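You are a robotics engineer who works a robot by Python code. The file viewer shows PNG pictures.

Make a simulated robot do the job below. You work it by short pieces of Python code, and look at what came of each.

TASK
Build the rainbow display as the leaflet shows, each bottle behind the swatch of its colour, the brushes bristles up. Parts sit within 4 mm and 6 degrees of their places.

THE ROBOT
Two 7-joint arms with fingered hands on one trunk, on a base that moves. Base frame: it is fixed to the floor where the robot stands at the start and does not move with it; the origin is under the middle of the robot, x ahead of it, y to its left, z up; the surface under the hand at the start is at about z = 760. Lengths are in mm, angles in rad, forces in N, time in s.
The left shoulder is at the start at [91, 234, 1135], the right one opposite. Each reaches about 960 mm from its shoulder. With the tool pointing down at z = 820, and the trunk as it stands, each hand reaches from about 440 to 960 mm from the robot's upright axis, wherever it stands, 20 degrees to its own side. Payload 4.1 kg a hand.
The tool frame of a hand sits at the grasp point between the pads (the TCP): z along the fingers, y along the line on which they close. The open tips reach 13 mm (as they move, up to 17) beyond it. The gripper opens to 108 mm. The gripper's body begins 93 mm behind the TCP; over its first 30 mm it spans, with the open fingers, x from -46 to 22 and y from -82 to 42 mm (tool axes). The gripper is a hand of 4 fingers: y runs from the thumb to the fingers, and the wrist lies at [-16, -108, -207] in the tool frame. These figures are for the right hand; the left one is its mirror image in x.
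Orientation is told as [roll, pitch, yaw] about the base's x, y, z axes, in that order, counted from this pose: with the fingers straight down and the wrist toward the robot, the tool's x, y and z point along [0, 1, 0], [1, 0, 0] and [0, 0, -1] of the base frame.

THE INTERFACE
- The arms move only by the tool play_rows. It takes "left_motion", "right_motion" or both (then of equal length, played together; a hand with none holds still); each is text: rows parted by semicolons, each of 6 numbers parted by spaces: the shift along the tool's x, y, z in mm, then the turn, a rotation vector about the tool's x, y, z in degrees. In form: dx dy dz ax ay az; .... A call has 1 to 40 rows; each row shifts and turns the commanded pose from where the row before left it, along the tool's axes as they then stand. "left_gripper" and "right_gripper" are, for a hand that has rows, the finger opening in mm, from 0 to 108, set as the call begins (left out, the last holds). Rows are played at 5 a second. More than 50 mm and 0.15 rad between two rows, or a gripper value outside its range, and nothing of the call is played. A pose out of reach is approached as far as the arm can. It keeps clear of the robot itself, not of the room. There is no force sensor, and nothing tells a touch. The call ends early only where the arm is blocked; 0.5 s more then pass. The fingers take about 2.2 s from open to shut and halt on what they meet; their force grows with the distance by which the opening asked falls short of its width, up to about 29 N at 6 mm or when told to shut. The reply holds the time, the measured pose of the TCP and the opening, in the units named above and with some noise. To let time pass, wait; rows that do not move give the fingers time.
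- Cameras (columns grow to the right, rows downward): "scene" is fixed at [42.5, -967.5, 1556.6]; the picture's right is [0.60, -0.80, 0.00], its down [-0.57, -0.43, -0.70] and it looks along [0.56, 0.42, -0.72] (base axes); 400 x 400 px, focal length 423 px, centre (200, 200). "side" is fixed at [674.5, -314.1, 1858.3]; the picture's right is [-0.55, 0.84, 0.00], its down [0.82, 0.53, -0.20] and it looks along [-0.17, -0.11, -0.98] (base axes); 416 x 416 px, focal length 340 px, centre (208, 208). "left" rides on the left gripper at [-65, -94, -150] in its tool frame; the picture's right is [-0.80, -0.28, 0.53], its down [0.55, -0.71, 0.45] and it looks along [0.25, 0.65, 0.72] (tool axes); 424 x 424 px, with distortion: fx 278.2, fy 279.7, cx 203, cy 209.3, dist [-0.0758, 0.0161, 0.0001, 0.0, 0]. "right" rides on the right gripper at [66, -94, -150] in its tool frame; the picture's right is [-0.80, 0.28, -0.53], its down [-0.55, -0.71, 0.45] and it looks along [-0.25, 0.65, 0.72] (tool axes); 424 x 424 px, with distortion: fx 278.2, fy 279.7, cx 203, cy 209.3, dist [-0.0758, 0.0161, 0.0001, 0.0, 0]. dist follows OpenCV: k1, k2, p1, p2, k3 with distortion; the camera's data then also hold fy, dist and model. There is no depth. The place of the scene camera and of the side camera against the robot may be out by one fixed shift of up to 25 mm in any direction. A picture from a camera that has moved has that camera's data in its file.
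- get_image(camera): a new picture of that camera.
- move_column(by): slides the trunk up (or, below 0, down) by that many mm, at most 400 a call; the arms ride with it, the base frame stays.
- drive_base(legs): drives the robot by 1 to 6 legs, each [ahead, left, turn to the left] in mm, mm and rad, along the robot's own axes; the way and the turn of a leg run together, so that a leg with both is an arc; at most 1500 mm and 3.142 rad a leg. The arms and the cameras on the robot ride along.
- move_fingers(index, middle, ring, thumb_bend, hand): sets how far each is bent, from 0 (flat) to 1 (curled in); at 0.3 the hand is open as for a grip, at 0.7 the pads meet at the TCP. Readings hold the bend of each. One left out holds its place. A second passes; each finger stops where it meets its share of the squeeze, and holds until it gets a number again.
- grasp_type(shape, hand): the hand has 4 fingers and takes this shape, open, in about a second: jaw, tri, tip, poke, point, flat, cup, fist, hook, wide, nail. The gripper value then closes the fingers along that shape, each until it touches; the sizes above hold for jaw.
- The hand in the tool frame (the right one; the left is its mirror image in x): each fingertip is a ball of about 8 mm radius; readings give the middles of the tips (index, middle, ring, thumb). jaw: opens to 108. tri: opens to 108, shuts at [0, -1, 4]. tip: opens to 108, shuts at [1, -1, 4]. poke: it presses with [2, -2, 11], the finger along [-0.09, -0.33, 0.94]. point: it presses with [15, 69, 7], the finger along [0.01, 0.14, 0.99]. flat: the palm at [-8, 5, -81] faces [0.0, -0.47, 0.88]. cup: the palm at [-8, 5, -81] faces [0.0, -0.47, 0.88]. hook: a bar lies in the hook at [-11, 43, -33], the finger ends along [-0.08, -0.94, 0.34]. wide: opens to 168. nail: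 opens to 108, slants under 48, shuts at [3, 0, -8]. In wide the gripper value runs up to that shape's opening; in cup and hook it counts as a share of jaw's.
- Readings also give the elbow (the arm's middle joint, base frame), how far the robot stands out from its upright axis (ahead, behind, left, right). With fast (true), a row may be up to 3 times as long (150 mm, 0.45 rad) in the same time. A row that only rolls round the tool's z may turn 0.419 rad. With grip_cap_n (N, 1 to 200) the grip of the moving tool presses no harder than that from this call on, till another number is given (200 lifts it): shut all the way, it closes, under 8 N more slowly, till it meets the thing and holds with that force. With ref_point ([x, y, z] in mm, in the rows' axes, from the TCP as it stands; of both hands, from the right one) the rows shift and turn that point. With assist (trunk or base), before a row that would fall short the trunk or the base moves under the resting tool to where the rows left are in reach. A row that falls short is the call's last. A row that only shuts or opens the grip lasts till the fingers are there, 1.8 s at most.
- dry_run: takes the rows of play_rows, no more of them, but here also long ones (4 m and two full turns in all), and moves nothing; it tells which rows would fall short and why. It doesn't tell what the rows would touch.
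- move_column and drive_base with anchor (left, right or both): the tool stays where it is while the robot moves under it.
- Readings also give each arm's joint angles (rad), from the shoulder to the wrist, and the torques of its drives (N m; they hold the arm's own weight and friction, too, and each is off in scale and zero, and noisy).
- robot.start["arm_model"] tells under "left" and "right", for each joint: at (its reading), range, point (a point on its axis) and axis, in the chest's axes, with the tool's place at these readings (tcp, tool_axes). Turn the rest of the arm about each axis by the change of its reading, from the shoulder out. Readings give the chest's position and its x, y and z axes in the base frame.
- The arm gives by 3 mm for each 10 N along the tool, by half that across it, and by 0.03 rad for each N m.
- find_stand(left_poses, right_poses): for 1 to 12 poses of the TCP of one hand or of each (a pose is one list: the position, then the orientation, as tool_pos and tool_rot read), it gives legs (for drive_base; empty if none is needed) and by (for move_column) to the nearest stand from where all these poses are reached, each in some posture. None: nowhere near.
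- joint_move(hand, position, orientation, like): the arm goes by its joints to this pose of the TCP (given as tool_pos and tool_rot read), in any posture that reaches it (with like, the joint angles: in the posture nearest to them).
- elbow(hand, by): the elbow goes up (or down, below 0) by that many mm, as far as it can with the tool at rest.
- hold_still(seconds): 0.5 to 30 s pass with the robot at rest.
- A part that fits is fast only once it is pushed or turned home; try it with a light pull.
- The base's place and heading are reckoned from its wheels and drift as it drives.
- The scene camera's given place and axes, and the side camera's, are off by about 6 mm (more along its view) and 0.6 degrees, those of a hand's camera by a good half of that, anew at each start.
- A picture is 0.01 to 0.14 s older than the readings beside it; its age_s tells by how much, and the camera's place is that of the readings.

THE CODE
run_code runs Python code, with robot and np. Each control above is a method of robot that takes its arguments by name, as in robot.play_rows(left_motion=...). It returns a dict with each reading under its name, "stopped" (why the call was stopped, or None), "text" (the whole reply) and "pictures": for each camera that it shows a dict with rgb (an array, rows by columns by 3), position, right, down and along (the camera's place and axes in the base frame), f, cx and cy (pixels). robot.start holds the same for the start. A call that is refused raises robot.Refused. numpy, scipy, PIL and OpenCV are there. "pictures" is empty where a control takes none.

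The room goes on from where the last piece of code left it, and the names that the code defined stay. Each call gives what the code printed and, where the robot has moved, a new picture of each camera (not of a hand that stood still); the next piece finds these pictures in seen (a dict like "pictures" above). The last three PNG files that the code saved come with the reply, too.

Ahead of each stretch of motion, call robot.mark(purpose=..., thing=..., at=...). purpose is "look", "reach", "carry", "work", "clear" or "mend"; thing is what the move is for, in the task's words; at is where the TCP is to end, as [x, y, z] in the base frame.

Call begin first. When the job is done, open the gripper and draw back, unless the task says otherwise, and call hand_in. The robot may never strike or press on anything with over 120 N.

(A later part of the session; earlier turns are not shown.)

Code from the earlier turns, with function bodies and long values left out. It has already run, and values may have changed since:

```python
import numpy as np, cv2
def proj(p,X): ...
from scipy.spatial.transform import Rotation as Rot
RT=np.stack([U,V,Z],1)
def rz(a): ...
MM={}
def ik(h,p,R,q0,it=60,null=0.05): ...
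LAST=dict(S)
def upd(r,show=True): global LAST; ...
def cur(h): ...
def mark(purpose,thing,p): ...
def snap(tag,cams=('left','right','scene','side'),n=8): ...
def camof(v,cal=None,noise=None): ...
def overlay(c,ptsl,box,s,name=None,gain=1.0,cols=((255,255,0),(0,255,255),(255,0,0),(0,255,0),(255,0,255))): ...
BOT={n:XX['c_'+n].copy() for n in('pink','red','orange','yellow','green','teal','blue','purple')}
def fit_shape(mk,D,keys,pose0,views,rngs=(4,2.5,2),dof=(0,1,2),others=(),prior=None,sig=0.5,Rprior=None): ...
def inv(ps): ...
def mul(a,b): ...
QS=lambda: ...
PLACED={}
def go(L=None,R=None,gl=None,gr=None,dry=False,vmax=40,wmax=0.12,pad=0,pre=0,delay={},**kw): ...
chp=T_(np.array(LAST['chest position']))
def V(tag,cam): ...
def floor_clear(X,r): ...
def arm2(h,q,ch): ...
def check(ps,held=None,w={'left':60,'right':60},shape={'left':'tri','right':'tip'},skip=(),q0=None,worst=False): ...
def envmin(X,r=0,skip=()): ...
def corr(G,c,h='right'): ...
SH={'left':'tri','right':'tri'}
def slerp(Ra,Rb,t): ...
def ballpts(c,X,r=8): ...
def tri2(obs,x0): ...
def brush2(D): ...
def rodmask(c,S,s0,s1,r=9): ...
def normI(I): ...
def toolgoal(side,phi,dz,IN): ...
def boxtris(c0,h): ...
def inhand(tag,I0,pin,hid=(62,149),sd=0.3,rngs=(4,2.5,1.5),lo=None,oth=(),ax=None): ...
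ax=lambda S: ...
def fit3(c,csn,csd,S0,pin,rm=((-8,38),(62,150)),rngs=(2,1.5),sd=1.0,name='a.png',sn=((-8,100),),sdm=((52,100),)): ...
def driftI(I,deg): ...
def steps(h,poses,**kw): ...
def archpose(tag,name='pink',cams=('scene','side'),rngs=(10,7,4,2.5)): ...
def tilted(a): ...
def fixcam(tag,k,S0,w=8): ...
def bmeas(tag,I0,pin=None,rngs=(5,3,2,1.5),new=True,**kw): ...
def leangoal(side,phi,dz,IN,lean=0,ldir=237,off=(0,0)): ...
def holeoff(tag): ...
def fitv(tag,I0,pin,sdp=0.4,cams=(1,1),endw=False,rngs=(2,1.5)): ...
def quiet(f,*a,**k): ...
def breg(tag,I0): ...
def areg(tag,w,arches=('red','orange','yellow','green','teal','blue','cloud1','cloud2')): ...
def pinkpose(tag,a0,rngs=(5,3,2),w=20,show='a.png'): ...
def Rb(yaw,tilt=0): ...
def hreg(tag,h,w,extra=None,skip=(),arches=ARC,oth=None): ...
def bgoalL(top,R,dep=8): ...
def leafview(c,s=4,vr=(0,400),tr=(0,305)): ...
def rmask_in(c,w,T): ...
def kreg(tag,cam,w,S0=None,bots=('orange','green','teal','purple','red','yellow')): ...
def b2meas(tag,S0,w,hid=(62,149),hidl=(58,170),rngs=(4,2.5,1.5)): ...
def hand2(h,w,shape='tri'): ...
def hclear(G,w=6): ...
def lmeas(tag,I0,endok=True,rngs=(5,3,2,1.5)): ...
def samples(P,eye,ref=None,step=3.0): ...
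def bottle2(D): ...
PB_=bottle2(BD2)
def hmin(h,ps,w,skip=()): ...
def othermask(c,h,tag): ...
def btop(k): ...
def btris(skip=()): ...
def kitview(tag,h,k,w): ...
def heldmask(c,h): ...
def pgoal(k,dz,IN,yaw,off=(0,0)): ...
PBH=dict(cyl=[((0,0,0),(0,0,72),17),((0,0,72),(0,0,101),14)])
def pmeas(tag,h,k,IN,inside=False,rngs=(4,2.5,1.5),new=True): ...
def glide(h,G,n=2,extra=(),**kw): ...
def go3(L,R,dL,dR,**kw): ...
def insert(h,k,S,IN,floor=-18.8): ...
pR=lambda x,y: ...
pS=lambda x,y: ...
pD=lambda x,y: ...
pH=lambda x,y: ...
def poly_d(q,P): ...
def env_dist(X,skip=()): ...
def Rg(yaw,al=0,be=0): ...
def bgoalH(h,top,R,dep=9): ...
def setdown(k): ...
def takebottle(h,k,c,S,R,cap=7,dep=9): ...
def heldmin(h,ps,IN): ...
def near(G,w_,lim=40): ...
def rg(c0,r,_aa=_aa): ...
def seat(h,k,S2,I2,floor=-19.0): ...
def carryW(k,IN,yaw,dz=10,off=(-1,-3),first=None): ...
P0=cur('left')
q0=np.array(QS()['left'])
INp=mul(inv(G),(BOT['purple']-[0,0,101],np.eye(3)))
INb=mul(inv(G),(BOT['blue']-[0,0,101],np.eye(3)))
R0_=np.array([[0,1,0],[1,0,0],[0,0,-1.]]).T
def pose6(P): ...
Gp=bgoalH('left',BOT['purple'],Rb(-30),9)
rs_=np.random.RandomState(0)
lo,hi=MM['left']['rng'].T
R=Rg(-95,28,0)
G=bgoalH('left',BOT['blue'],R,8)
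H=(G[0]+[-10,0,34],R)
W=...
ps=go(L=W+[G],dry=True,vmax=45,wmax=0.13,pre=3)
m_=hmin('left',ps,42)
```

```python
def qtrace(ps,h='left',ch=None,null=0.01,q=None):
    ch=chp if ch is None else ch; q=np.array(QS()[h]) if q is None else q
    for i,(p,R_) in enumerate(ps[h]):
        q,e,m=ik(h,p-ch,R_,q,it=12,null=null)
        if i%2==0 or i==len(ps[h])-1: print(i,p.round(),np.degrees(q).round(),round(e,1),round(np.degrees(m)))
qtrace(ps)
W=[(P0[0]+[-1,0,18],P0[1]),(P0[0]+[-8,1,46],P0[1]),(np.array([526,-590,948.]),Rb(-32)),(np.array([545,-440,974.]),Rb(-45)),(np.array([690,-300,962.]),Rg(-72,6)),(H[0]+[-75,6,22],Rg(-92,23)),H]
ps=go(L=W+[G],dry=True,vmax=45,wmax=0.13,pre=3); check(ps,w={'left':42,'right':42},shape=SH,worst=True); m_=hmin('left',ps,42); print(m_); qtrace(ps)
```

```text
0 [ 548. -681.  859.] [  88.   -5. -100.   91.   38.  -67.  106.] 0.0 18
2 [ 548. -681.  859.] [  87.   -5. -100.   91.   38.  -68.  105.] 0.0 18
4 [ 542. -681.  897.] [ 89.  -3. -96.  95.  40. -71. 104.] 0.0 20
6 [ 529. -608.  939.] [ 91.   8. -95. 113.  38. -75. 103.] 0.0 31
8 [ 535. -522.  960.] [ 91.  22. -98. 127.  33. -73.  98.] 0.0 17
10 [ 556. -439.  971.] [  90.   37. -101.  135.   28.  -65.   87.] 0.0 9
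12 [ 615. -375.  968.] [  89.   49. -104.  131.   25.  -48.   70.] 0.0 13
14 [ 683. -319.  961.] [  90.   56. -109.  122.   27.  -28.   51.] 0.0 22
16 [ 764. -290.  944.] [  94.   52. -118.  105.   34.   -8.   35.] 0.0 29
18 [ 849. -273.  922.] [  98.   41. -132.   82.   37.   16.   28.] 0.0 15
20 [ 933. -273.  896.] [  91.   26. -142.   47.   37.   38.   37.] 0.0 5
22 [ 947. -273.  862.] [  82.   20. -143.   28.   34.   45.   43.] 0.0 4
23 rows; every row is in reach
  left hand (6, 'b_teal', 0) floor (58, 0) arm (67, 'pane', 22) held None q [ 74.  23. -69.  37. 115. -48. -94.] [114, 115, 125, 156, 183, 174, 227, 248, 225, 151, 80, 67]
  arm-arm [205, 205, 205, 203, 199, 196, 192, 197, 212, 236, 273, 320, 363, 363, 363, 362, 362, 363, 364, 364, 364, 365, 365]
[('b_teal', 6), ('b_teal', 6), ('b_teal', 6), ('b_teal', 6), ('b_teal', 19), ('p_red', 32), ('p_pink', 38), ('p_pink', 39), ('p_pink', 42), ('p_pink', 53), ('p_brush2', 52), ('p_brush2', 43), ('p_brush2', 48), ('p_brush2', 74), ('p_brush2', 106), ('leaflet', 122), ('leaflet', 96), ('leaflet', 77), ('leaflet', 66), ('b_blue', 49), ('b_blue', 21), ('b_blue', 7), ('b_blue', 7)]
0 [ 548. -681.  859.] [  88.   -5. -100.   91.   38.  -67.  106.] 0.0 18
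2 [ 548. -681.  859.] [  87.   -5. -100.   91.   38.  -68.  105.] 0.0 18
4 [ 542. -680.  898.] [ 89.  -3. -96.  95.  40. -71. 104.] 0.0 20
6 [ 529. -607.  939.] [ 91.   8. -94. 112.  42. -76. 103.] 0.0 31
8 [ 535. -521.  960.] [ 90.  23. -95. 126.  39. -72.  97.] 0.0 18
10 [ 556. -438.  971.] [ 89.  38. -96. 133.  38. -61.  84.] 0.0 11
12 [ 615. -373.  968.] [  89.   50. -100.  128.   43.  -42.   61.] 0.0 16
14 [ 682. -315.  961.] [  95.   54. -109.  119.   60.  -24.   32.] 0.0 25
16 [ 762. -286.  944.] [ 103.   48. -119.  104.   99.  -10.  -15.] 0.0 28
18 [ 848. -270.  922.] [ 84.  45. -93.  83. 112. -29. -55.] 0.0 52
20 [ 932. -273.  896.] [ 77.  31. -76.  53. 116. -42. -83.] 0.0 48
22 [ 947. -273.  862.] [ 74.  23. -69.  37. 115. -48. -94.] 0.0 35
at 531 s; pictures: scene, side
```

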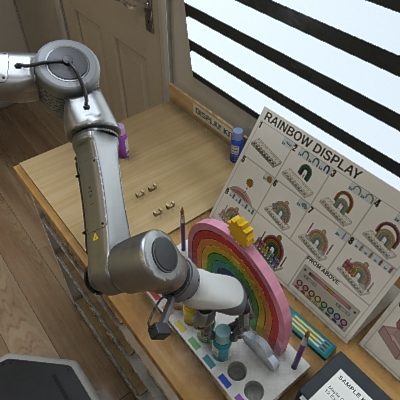

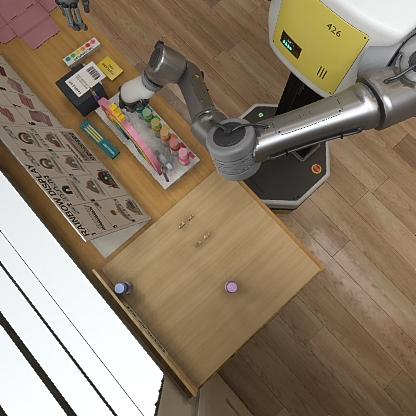

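```python
W=[(P0[0]+[-1,0,18],P0[1]),(P0[0]+[-8,1,46],P0[1]),(np.array([526,-590,948.]),Rb(-32)),(np.array([545,-440,974.]),Rb(-45)),(np.array([690,-300,962.]),Rg(-72,2)),(H[0]+[-75,6,22],Rg(-92,20)),H]
ps=go(L=W,dry=True,vmax=45,wmax=0.13,pre=3); m_=hmin('left',ps,42); assert min(x[1] for x in m_[5:])>=18, m_
mark('clear','teal bottle',W[1][0]); go(L=W[:2],gl=42,vmax=25,pre=3)
mark('reach','blue bottle',G[0]); go(L=W[2:],vmax=42,wmax=0.12)
c,S=kitview('hv_blueb','left','blue',42)
```

```text
22 rows; every row is in reach
left at [ 539.09 -678.97  907.4 ] err [-1.19  1.5   2.07] rot err [-0.09 -0.04 -0.18] w 42.7 q [ 92.  -3. -97.  97.  41. -70. 106.] t 534.0
left at [ 936.22 -273.8   893.34] err [-0.54 -0.41 -2.68] rot err [-0.03  0.14  0.05] w 42.7 q [  87.   27. -133.   41.   23.   39.   45.] t 539.0
  reg left 0 0 [0. 0. 0.] [0. 0. 0.] res nan
  fit n [110] med 0.33 sd [0.13 0.11]
blue [ 946.96 -275.73  769.2 ] was [ 948.03 -274.3   870.2 ] true-reading [-0. -0. -0.]
at 539 s; pictures: scene, left, side, a.png
```

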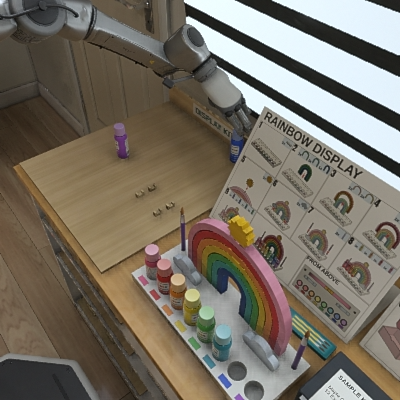

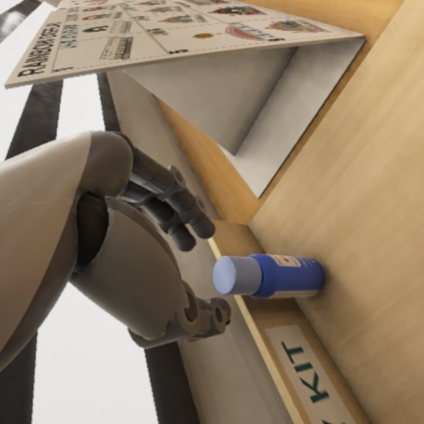

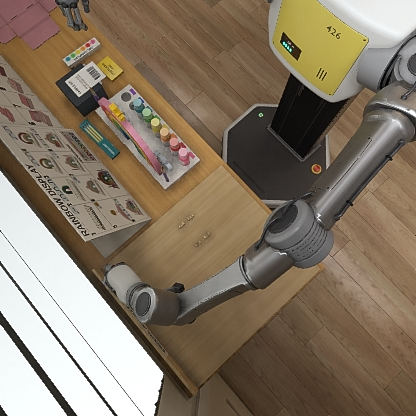

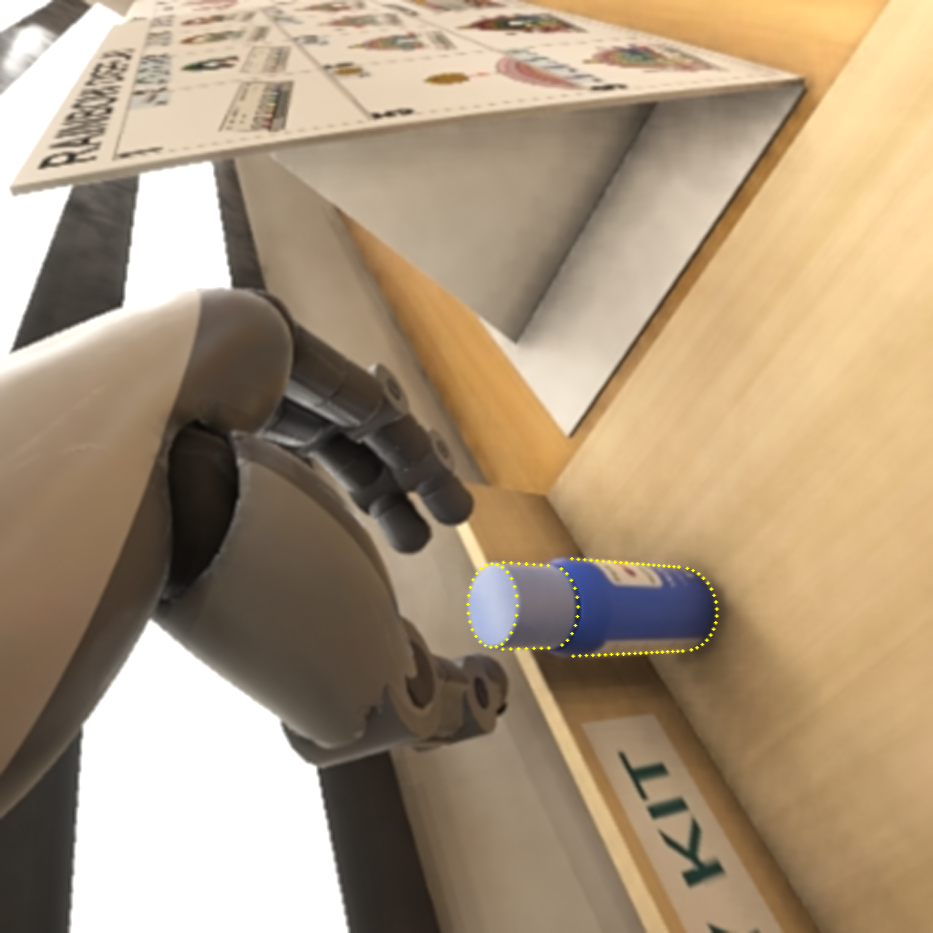

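```python
S=(S[0]+[0.4,0.2,0],S[1])
IN=takebottle('left','blue',c,S,R,cap=6,dep=8); print(np.degrees(LAST['left_joint angles']).round())
```

```text
left at [ 947.41 -274.74  862.51] err [ 1.31 -0.13  0.5 ] rot err [-0.2  -0.05  0.02] w 42.7 q [  79.   20. -130.   23.   18.   47.   48.] t 541.0
left w 21.2 tips [[-9.6, 17.9, 4.5], [9.7, 15.0, 3.9], [26.6, -7.6, -61.7], [1.2, -21.4, 2.9]] at [ 947.15 -274.48  862.75] t 542.5
force [ 0.48 -0.25 -0.2 ]
  reg left 0 0 [0. 0. 0.] [0. 0. 0.] res nan
  fit n [89] med 0.36 sd [0.21 0.26 0.34 0.28]
moved [1.79 0.89 0.  ] [ 0.34 -0.53 -0.  ] in hand: foot [-42.19  -0.37  83.53] grip [-1.53  0.56  5.5 ]
[  79.   20. -130.   23.   18.   47.   48.]
at 542 s; pictures: scene, left, side, a.png
```

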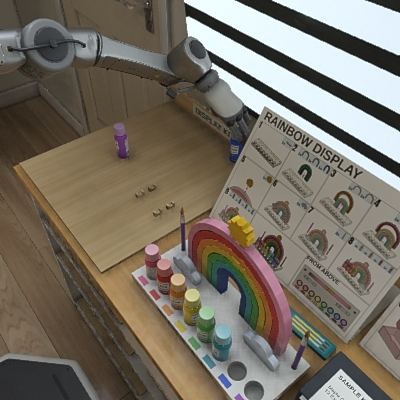

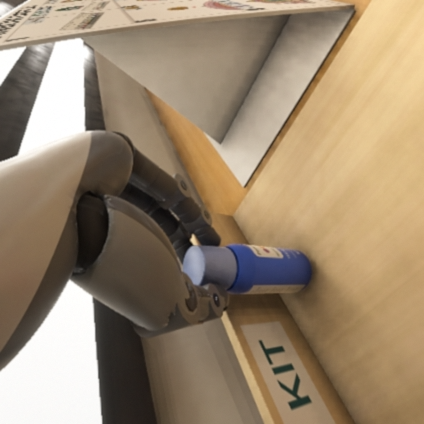

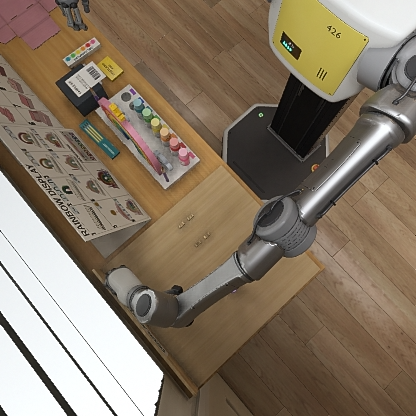

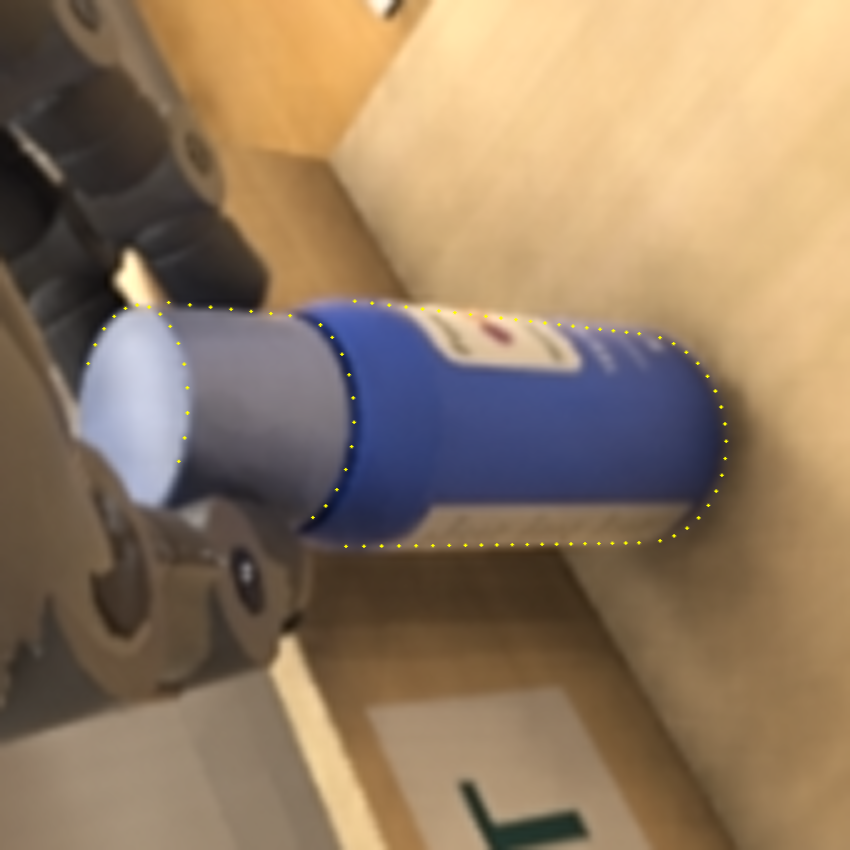

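```python
P0=cur('left'); print(PLACED['brush2'][1][0] if isinstance(PLACED['brush2'],tuple) else PLACED['brush2'])
Ry=lambda yw: rz(yw+95)@P0[1]
yaw=-33
W=[(P0[0]+[-6,0,10],P0[1]),(P0[0]+[-45,0,50],P0[1]),(np.array([780,-305,1000.]),Ry(-78)),(np.array([660,-400,1050.]),Ry(-58)),(np.array([562,-520,1035.]),Ry(-42)),(np.array([532,-612,1000.]),pgoal('blue',0,IN,yaw)[1])]
ps=go(L=W,dry=True,vmax=32,wmax=0.09); check(ps,held=('left',PBH,IN),w={'left':23,'right':42},shape=SH,worst=True); print(hmin('left',ps,23)); print(heldmin('left',ps,IN)); qtrace(ps,null=0.03)
print([round(np.degrees(np.arccos(mul(p_,IN)[1][2,2])),1) for p_ in ps['left']])
```

```text
[ 633.7 -448.9  768.6]
22 rows; every row is in reach
  left hand (17, 'pane', 0) floor (84, 0) arm (71, 'pane', 0) held (9, 'kitback', 0) q [ 129.   -4. -105.  105.   71.  -70.  101.] [86, 128, 177, 231, 269, 271, 274, 254, 244, 233, 222]
  arm-arm [364, 364, 363, 363, 363, 362, 362, 361, 361, 361, 360, 360, 325, 290, 256, 225, 198, 174, 155, 141, 131, 128]
[('pane', 17), ('pane', 33), ('pane', 56), ('leaflet', 57), ('leaflet', 58), ('leaflet', 68), ('leaflet', 81), ('leaflet', 98), ('leaflet', 115), ('leaflet', 133), ('p_brush2', 126), ('p_brush2', 114), ('p_brush2', 106), ('p_brush2', 102), ('p_pink', 90), ('p_pink', 75), ('p_pink', 68), ('p_sun', 55), ('p_sun', 43), ('p_sun', 43), ('p_sun', 48), ('p_sun', 50)]
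[('kitback', 9), ('kitback', 25), ('kitback', 48), ('kitback', 73), ('leaflet', 89), ('leaflet', 82), ('leaflet', 78), ('leaflet', 79), ('leaflet', 86), ('leaflet', 99), ('p_brush2', 94), ('p_brush2', 66), ('p_brush2', 40), ('p_brush2', 24), ('p_brush2', 21), ('p_pink', 28), ('p_pink', 32), ('p_pink', 45), ('p_red', 56), ('b_yellow', 47), ('b_yellow', 39), ('b_green', 37)]
0 [ 943. -274.  870.] [  79.   23. -124.   27.   11.   45.   50.] 0.0 23
2 [ 904. -275.  910.] [  85.   36. -116.   54.   -3.   32.   57.] 0.0 31
4 [ 854. -287.  947.] [  92.   44. -118.   75.  -11.   16.   72.] 0.0 29
6 [ 803. -301.  983.] [ 103.   47. -127.   91.  -14.    3.   87.] 0.0 20
8 [ 754. -327. 1011.] [ 116.   43. -137.  105.   -6.  -11.   95.] 0.0 10
10 [ 706. -364. 1031.] [ 124.   38. -138.  117.   11.  -25.   94.] 0.0 9
12 [ 660. -404. 1045.] [ 127.   33. -130.  125.   29.  -40.   90.] 0.0 17
14 [ 618. -451. 1044.] [ 125.   27. -119.  127.   42.  -54.   91.] 0.0 17
16 [ 578. -501. 1037.] [ 123.   18. -109.  125.   53.  -67.   94.] 0.0 19
18 [ 551. -555. 1022.] [ 122.    8. -103.  117.   61.  -75.   97.] 0.0 27
20 [ 534. -605. 1003.] [ 121.   -2. -100.  107.   66.  -79.   98.] 0.0 21
21 [ 532. -612. 1000.] [ 120.   -3. -100.  105.   66.  -80.   98.] 0.0 20
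[0.6, 0.6, 0.6, 0.6, 0.6, 0.6, 0.6, 0.6, 0.6, 0.6, 0.6, 0.6, 0.6, 0.6, 0.6, 0.6, 0.6, 0.6, 0.4, 0.2, 0.0, 0.0]
at 542 s; pictures: scene, side
```

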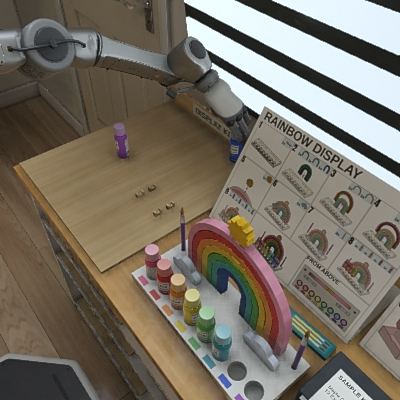

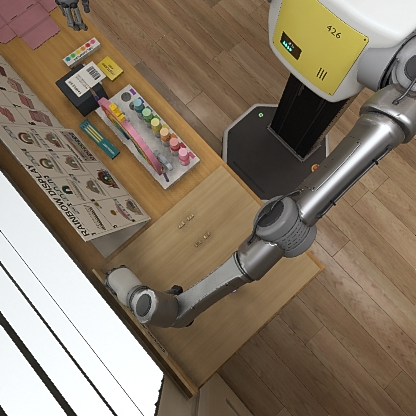

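```python
W=[(P0[0]+[-6,0,10],P0[1]),(P0[0]+[-45,0,50],P0[1]),(np.array([780,-300,1000.]),Ry(-78)),(np.array([640,-385,1055.]),Ry(-58)),(np.array([552,-510,1035.]),Ry(-42)),(np.array([530,-612,1000.]),pgoal('blue',0,IN,yaw)[1])]
ps=go(L=W,dry=True,vmax=32,wmax=0.09); print(min(hmin('left',ps,23)[1:],key=lambda t:t[1]),min(heldmin('left',ps,IN)[2:],key=lambda t:t[1]))
mark('carry','blue bottle',pgoal('blue',-19,IN,yaw)[0]); go(L=W[:3],vmax=28,wmax=0.08)
snap('lift_blueb',('left',)); v=V('lift_blueb','left'); v['noise']=np.zeros(6); c=camof(v)
S2,_,vis=fit_shape(lambda D:PB_,{},[],mul(c['tool'],IN),[(c,heldmask(c,'left'))],rngs=(9,6,4,2.5,1.5),dof=(0,1,3,4))
I1=mul(inv(c['tool']),S2); print(I1[0],IN[0],I1[0]+I1[1][:,2]*88,np.degrees(S2[1][:2,2]),LAST['left_fingertips'])
uv=proj(c,(S2[0]+[0,0,50])[None])[0]; overlay(c,[vis[0]],(uv[0]-85,uv[1]-85,uv[0]+85,uv[1]+85),5,'a.png',1.2)
```

```text
23 rows; every row is in reach
('pane', 29) ('p_brush2', 29)
left at [ 779.68 -300.67  998.68] err [-0.32 -0.67 -1.32] rot err [ 0.39 -0.14  0.13] w 19.2 q [ 108.   48. -129.  103.    8.   -8.   69.] t 545.7
  fit n [87] med 0.22 sd [0.17 0.12 0.23 0.25]
[-39.7   -1.08  84.87] [-42.19  -0.37  83.53] [-1.95 -0.07  5.39] [-2.6  -1.37] [[-10.5, 18.9, 4.3], [9.5, 14.7, 4.6], [27.1, -4.9, -71.2], [1.2, -21.4, 2.9]]
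at 546 s; pictures: scene, left, side, a.png
```

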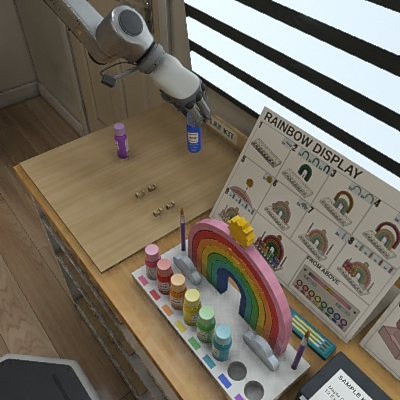

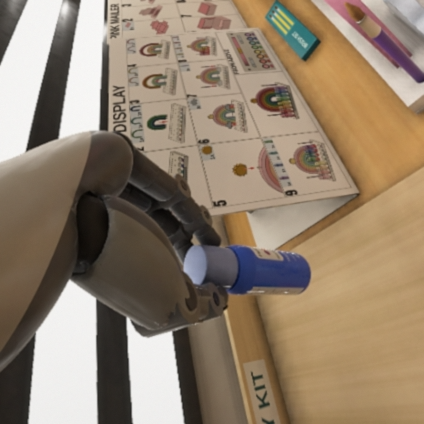

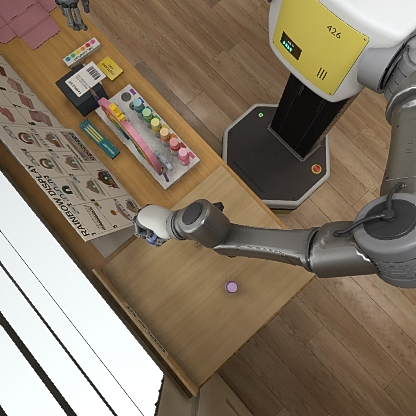

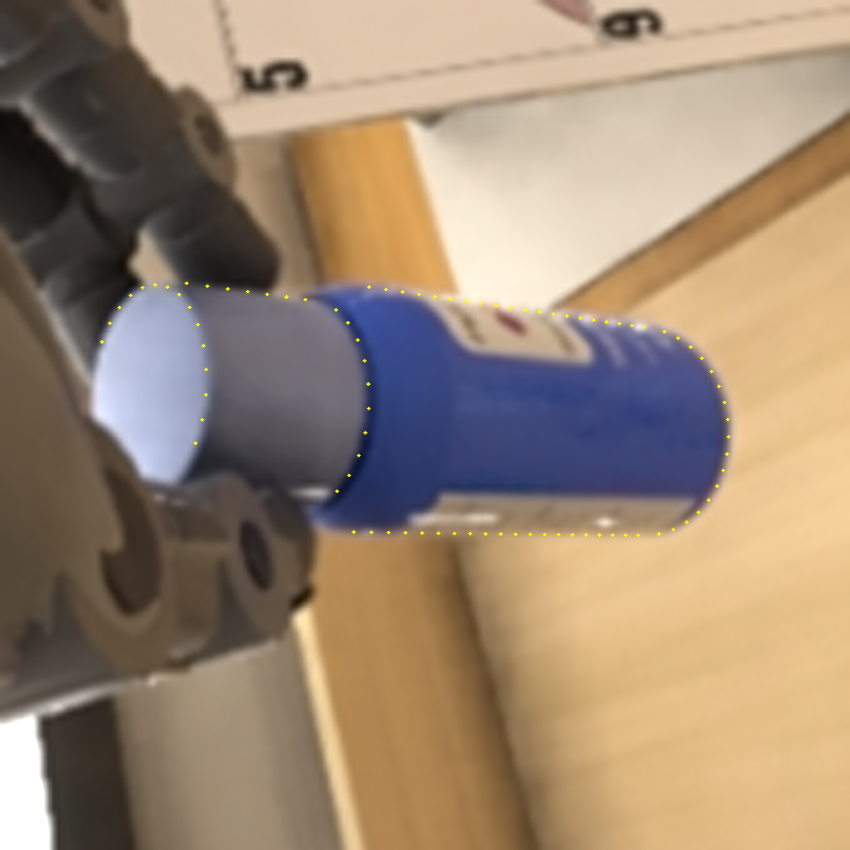

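```python
W2=W[3:5]+[(np.array([530,-612,1000.]),pgoal('blue',0,I1,yaw)[1])]
ps=go(L=W2,dry=True,vmax=30,wmax=0.08); m1=min(hmin('left',ps,23),key=lambda t:t[1]); m2=min(heldmin('left',ps,I1),key=lambda t:t[1]); print(m1,m2); assert m1[1]>30 and m2[1]>22
go(L=W2,vmax=30,wmax=0.08)
print(LAST['robot x, y, heading'],LAST['chest position'],LAST['stands out'],LAST['right_elbow'])
```

```text
17 rows; every row is in reach
('p_sun', 48) ('p_brush2', 27)
left at [ 530.17 -610.39 1002.55] err [0.17 1.61 2.55] rot err [-0.22  0.2  -0.13] w 18.7 q [113.  -1. -94. 107.  61. -87.  95.] t 550.2
[-11.7, -370.7, -0.252] [-9.5, -376.9, 1217.1] [504.0, 289.0, 316.0, 714.0] [-98.2, -925.5, 999.9]
at 550 s; pictures: scene, left, side
```

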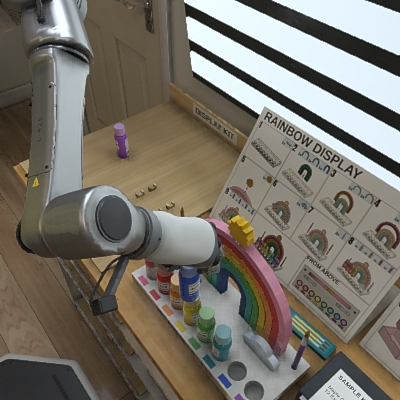

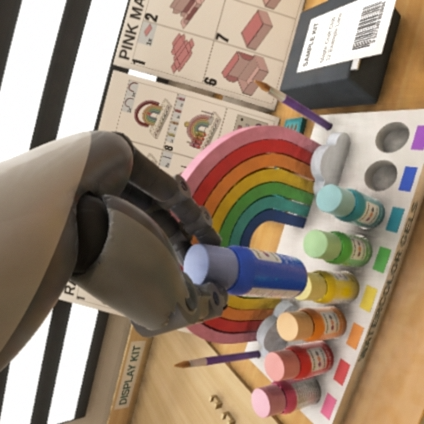

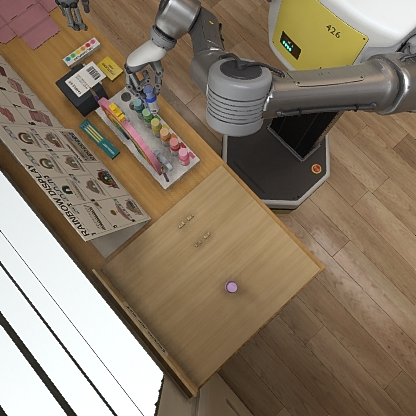

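```python
r=upd(robot.drive_base(legs=[[0,-115,0]])); print(r['text'][:300])
chp=RT.T@np.array(LAST['chest position']); print(chp,LAST['robot x, y, heading'],cur('left')[0],cur('right')[0])
c,S,IN2=pmeas('dr_blueb','left','blue',I1,rngs=(9,6,4,2.5,1.5))
```

```text
t: 552.0
left_tool_pos: [323.7, -843.5, 1001.7]
left_tool_rot: [0.438, -0.009, -0.844]
left_width: 18.7
left_shape: tri
left_bend: [0.62, 0.65, 1.0, 0.61]
left_fingertips: [[-10.5, 17.5, 5.8], [9.6, 14.5, 5.1], [27.1, -4.9, -71.2], [1.2, -21.4, 2.9]]
left_joint angles: [1.967, -0.021, -1.644, 1.862,
[  90.11 -485.83 1216.1 ] [-41.0, -485.3, -0.252] [ 531.8  -730.02 1002.06] [  507.28 -1071.13   961.87]
blue foot rel pocket [-14.35  -1.39 121.59] tilt [-2.39 -2.79] | in hand foot [-35.67  -2.19  84.41] change [ 4.03 -1.11 -0.46] n [90, 50, 85] true-reading [-0.95 -1.93 -0.92]
at 552 s; pictures: scene, right, left, side, a.png
```

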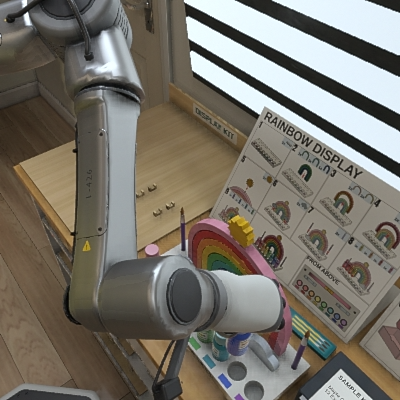

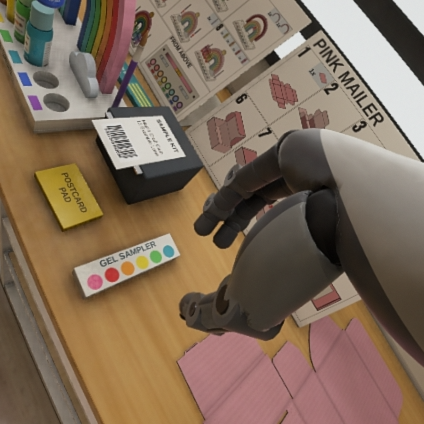

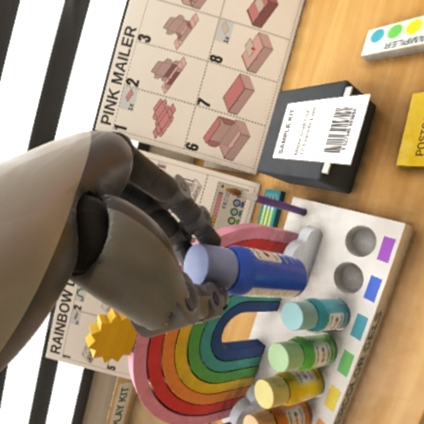

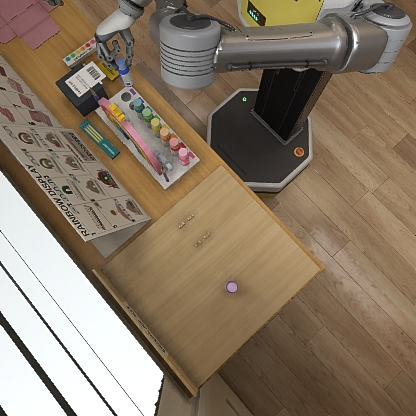

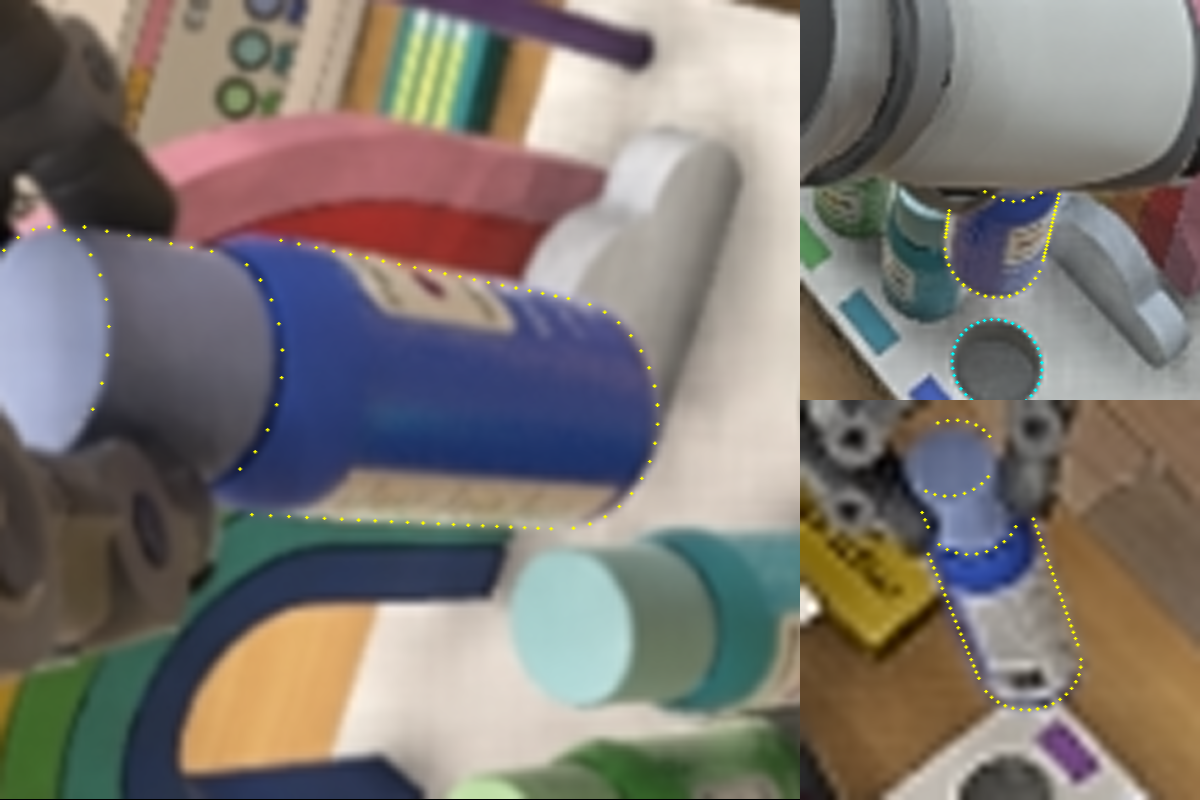

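```python
G=corr(pgoal('blue',10,IN2,yaw,off=(-1,-3.5)),c,'left')
W=[(G[0]+[-2,-1,80],G[1]),(G[0]+[0,0,25],G[1]),G]
ps=go(L=W+[corr(pgoal('blue',-19,IN2,yaw),c,'left')],dry=True,vmax=24); check(ps,held=('left',PBH,IN2),w={'left':23,'right':42},shape=SH); print(hmin('left',ps,23)); print(heldmin('left',ps,IN2)); print(near(pgoal('blue',-19,IN2,yaw),42,30))
assert min(x[1] for x in hmin('left',ps,23))>=8
go(L=W,vmax=24)
c,S,IN3=pmeas('pre_blueb','left','blue',IN2,rngs=(6,4,2.5,1.5))
```

```text
8 rows; every row is in reach
  left hand (8, 'b_teal', 7) floor (58, 7) arm (144, 'p_sun', 7) held (8, 'b_teal', 7) q [  98.   -6. -108.   98.   47.  -78.  100.] 
  arm-arm [134, 149, 164, 171, 178, 186, 193, 196]
[('p_pink', 75), ('p_pink', 61), ('p_pink', 48), ('p_pink', 40), ('p_pink', 31), ('b_teal', 15), ('b_teal', 9), ('b_teal', 8)]
[('b_teal', 39), ('b_teal', 25), ('b_teal', 16), ('b_teal', 13), ('b_teal', 12), ('b_teal', 11), ('b_teal', 9), ('b_teal', 8)]
{'b_teal': 9, 'p_red': 27, 'p_pink': 27, 'p_cloud1': 20}
left at [ 548.71 -729.1   891.13] err [-0.29 -1.5   0.76] rot err [-0.28  0.1  -0.2 ] w 18.7 q [  95.   -4. -100.  100.   45.  -85.   94.] t 553.7
blue foot rel pocket [-0.66 -3.77 10.79] tilt [-0.23 -0.22] | in hand foot [-34.77  -1.7   85.48] change [0.91 0.49 1.06] n [90, 54, 68] true-reading [-1.18 -1.02 -0.1 ]
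at 554 s; pictures: scene, left, side, a.png
```

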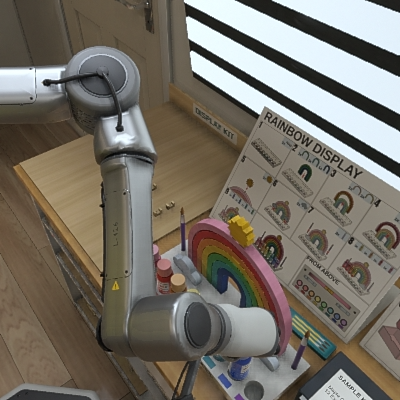

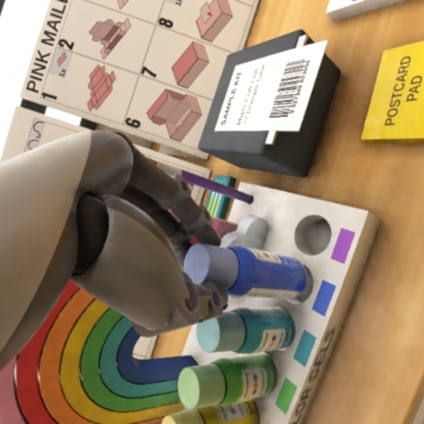

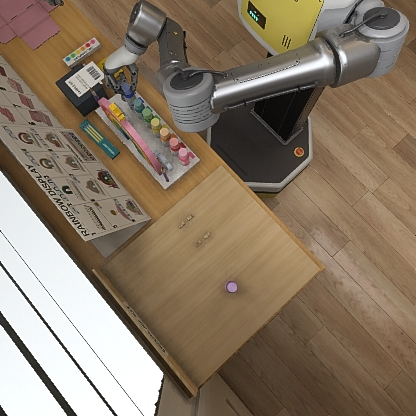

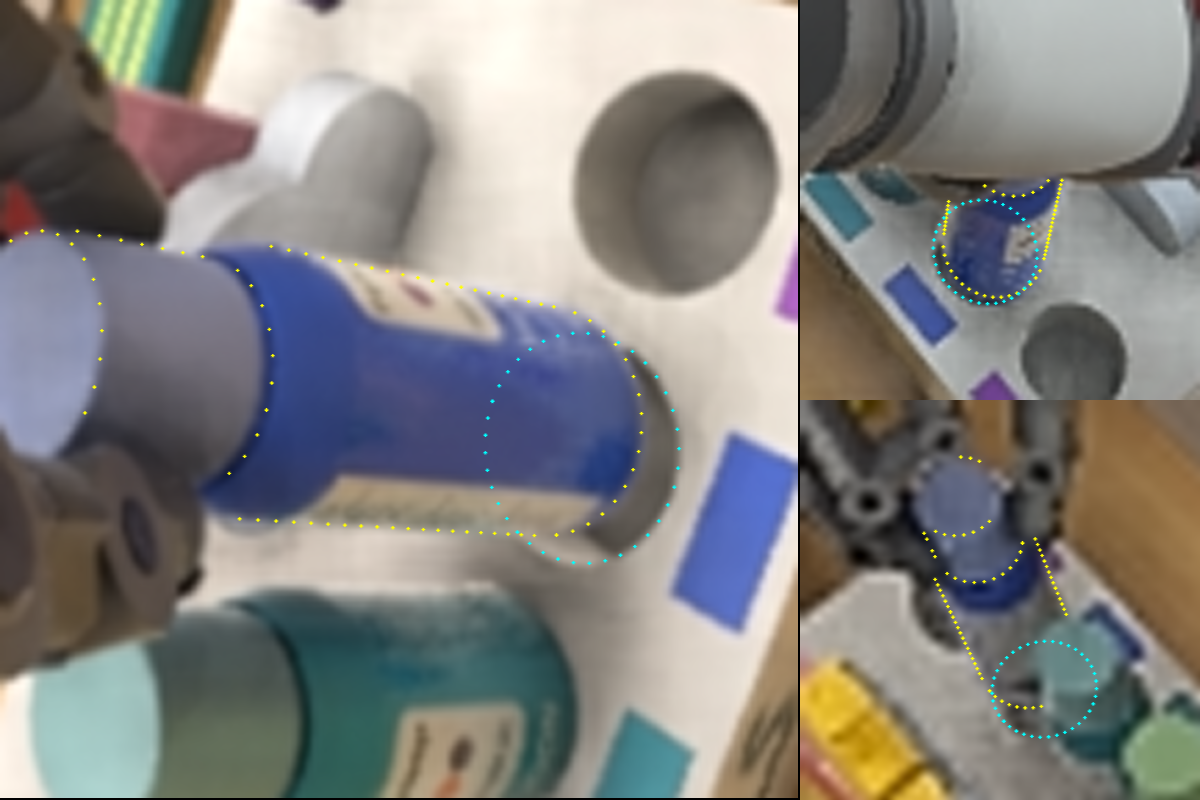

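```python
G=corr(pgoal('blue',3.5,IN3,yaw,off=(-0.3,-0.8)),c,'left'); print(G[0]-cur('left')[0])
glide('left',G)
c,S,I=pmeas('al_blueb','left','blue',IN3,rngs=(3,2,1.5))
```

```text
[ 0.72  3.34 -7.31]
left at [ 550.14 -725.35  883.72] w 19.2 tips [[-9.9, 17.6, 4.3], [9.7, 13.3, 3.7], [27.1, -4.9, -71.2], [1.2, -21.4, 2.9]] t 554.3 None
blue foot rel pocket [-0.51 -0.66  3.41] tilt [0.05 0.17] | in hand foot [-35.65  -1.85  84.93] change [-0.89 -0.15 -0.54] n [90, 57, 65] true-reading [-1.78 -0.97 -0.27]
at 554 s; pictures: scene, left, side, a.png
```

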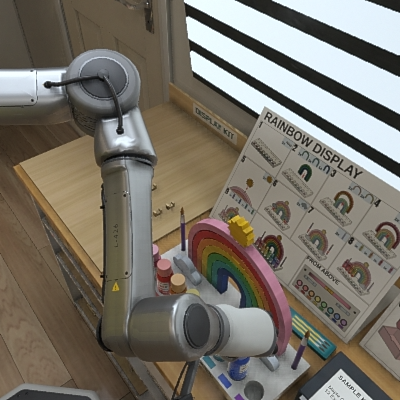

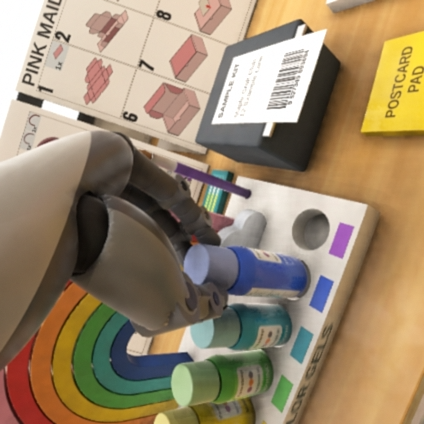

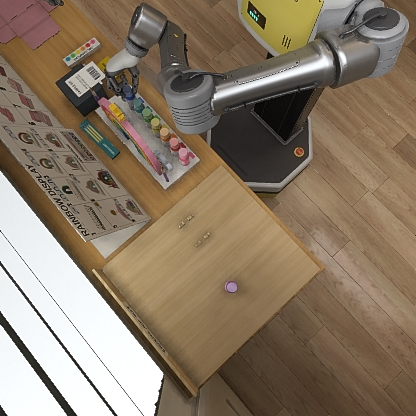

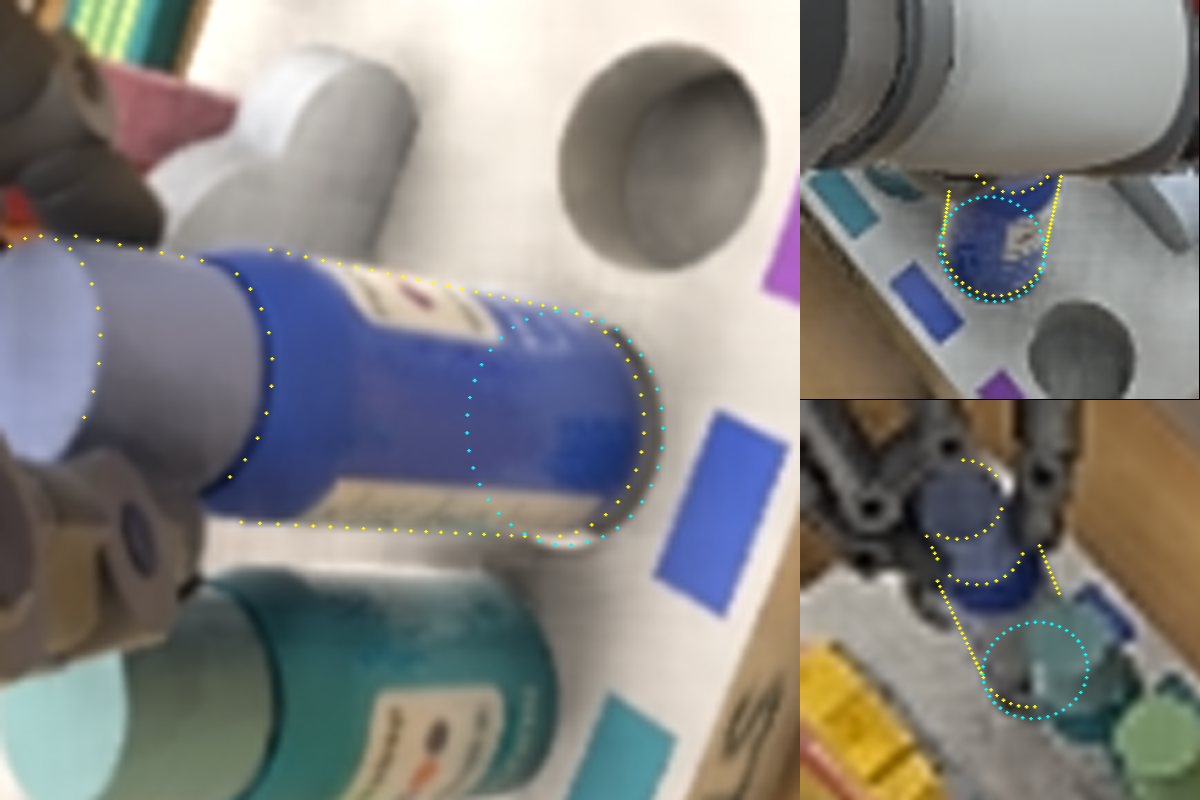

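```python
c,S,I,ok=insert('left','blue',S,I,floor=-18.8); print(ok)
```

```text
left at [ 549.39 -723.87  875.63] w 19.3 tips [[-9.9, 17.6, 4.3], [9.7, 13.3, 3.7], [27.1, -4.9, -71.2], [1.2, -21.4, 2.9]] tq [20.45, 1.24, 6.74, -0.49, -1.17, -0.31, 0.08] t 555.4
force [1.37 0.76 0.18]
blue foot rel pocket [-0.8  -0.22 -4.14] tilt [0.77 0.42] | in hand foot [-36.45  -2.4   84.85] change [-0.8  -0.55 -0.08] n [73, 39, 53] true-reading [-0.25 -1.55  0.48]
cap offset [0.39 0.43]
left at [ 549.76 -725.05  861.83] w 19.3 tips [[-9.9, 17.6, 4.3], [9.7, 13.3, 3.7], [27.1, -4.9, -71.2], [1.2, -21.4, 2.9]] tq [19.97, 0.86, 6.41, -0.57, -0.68, -0.25, 0.05] t 556.2
force [ 2.07 -0.04  1.41]
blue foot rel pocket [ -0.43  -0.37 -18.8 ] tilt [0.74 0.4 ] | in hand foot [-36.58  -2.53  84.56] change [-0.13 -0.12 -0.29] n [63, 26, 47] true-reading [-0.2  -0.6  -0.58]
True
at 556 s; pictures: scene, left, side, a.png
```

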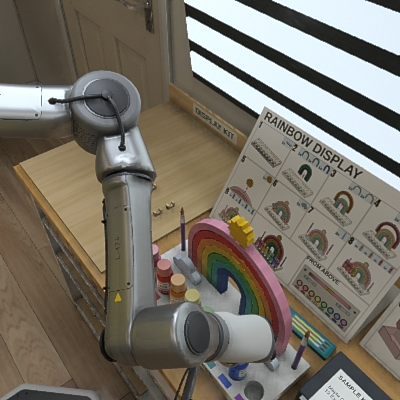

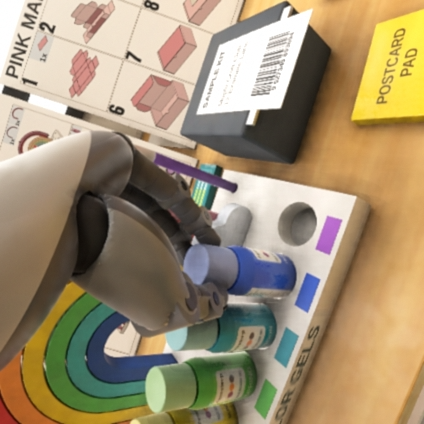

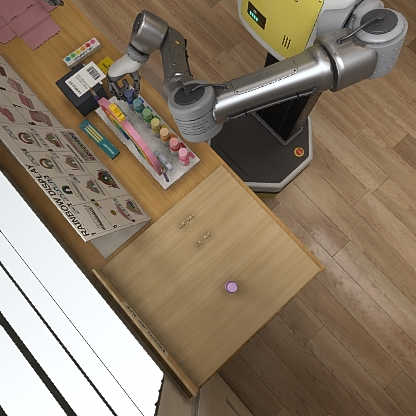

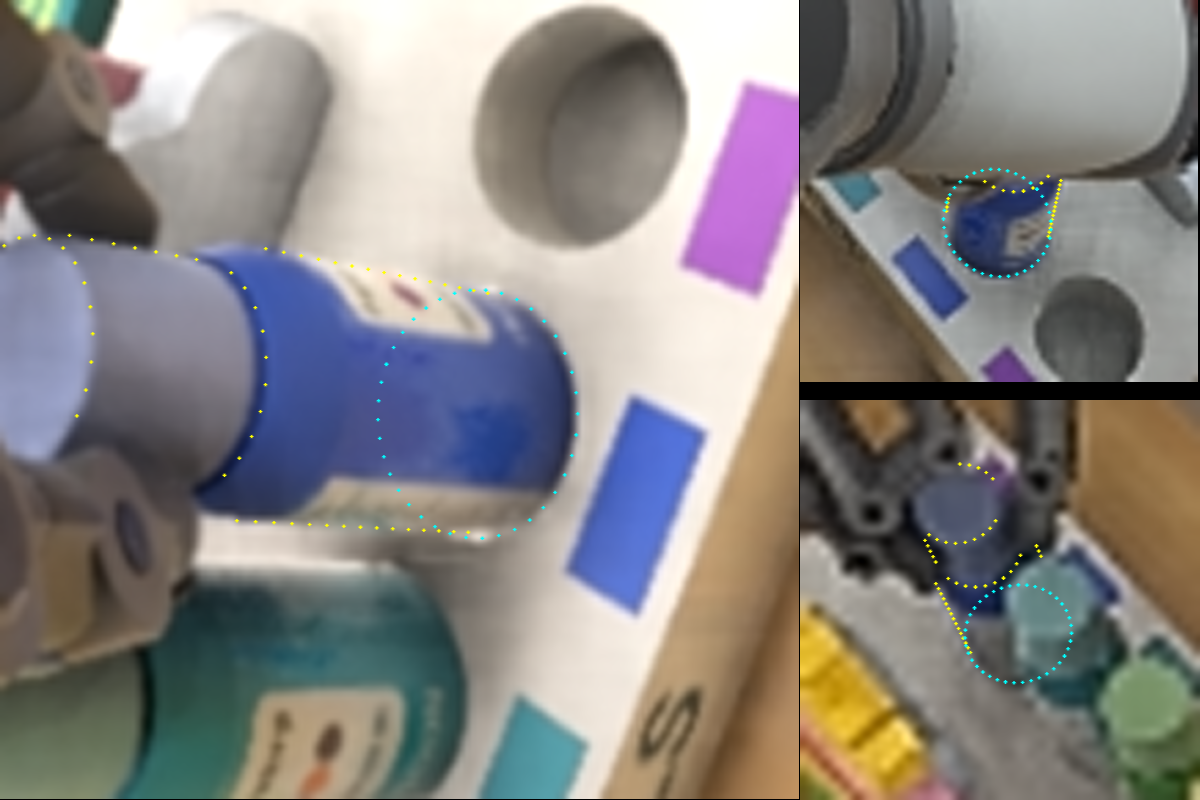

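```python
setdown('blue'); P0=cur('left'); print(near(P0,40,25)); chp=RT.T@np.array(LAST['chest position'])
R=Rb(-15); G=bgoalH('left',BOT['purple'],R,9); H=(G[0]+[0,0,36],R)
W=[(P0[0]+[-1,-1,18],P0[1]),(P0[0]+[-7,-2,46],P0[1]),(np.array([530,-620,950.]),slerp(P0[1],Rb(-30),0.6)),(np.array([552,-500,975.]),Rb(-30)),(np.array([600,-380,985.]),Rb(-28)),(np.array([680,-170,955.]),Rb(-18)),(H[0]+[-4,-18,24],R),H]
ps=go(L=W+[G],dry=True,vmax=45,wmax=0.13,pre=3); check(ps,w={'left':42,'right':42},shape=SH,worst=True); m_=hmin('left',ps,42); print(m_); qtrace(ps,null=0.03)
```

```text
{'b_teal': 8, 'b_blue': 5, 'p_cloud1': 21}
23 rows; every row is in reach
  left hand (6, 'b_blue', 0) floor (59, 0) arm (133, 'p_sun', 0) held None q [ 59.  83. -93. 108.  43. -24.  56.] [79, 79, 83, 106, 162, 196, 232, 279, 283, 246, 207, 173]
  arm-arm [195, 195, 195, 190, 175, 179, 193, 209, 234, 266, 302, 340, 364, 364, 364, 365, 365, 365, 365, 365, 365, 366, 366]
[('b_blue', 6), ('b_blue', 6), ('b_blue', 6), ('b_blue', 6), ('b_blue', 22), ('p_pink', 36), ('p_pink', 38), ('p_sun', 36), ('p_sun', 30), ('p_pink', 33), ('p_pink', 46), ('p_brush2', 45), ('p_brush2', 53), ('p_brush2', 80), ('p_brush2', 116), ('p_brush2', 157), ('b_purple', 164), ('b_purple', 125), ('b_purple', 87), ('b_purple', 53), ('b_purple', 25), ('b_purple', 7), ('b_purple', 7)]
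0 [ 550. -725.  862.] [  88.   -4. -101.   97.   41.  -86.   92.] 0.0 19
2 [ 550. -725.  862.] [  89.   -4. -102.   97.   41.  -86.   93.] 0.0 19
4 [ 544. -726.  904.] [ 93.  -3. -98. 102.  45. -89.  93.] 0.0 20
6 [ 533. -647.  939.] [ 91.  13. -96. 122.  42. -87. 100.] 0.0 22
8 [ 541. -561.  962.] [ 88.  31. -95. 135.  38. -82. 100.] 0.0 9
10 [ 562. -475.  977.] [ 83.  48. -94. 141.  36. -73.  93.] 0.0 3
12 [ 595. -392.  983.] [ 80.  63. -93. 142.  37. -63.  84.] 0.0 2
14 [ 627. -309.  975.] [ 75.  74. -91. 138.  39. -55.  75.] 0.0 6
16 [ 659. -225.  963.] [ 71.  81. -90. 132.  42. -46.  67.] 0.0 12
18 [ 687. -143.  945.] [ 68.  86. -90. 123.  47. -37.  59.] 0.0 21
20 [706. -68. 903.] [ 62.  86. -90. 112.  51. -29.  51.] 0.0 32
22 [707. -64. 861.] [ 56.  83. -87. 108.  45. -26.  53.] 0.0 36
at 556 s; pictures: scene, side
```

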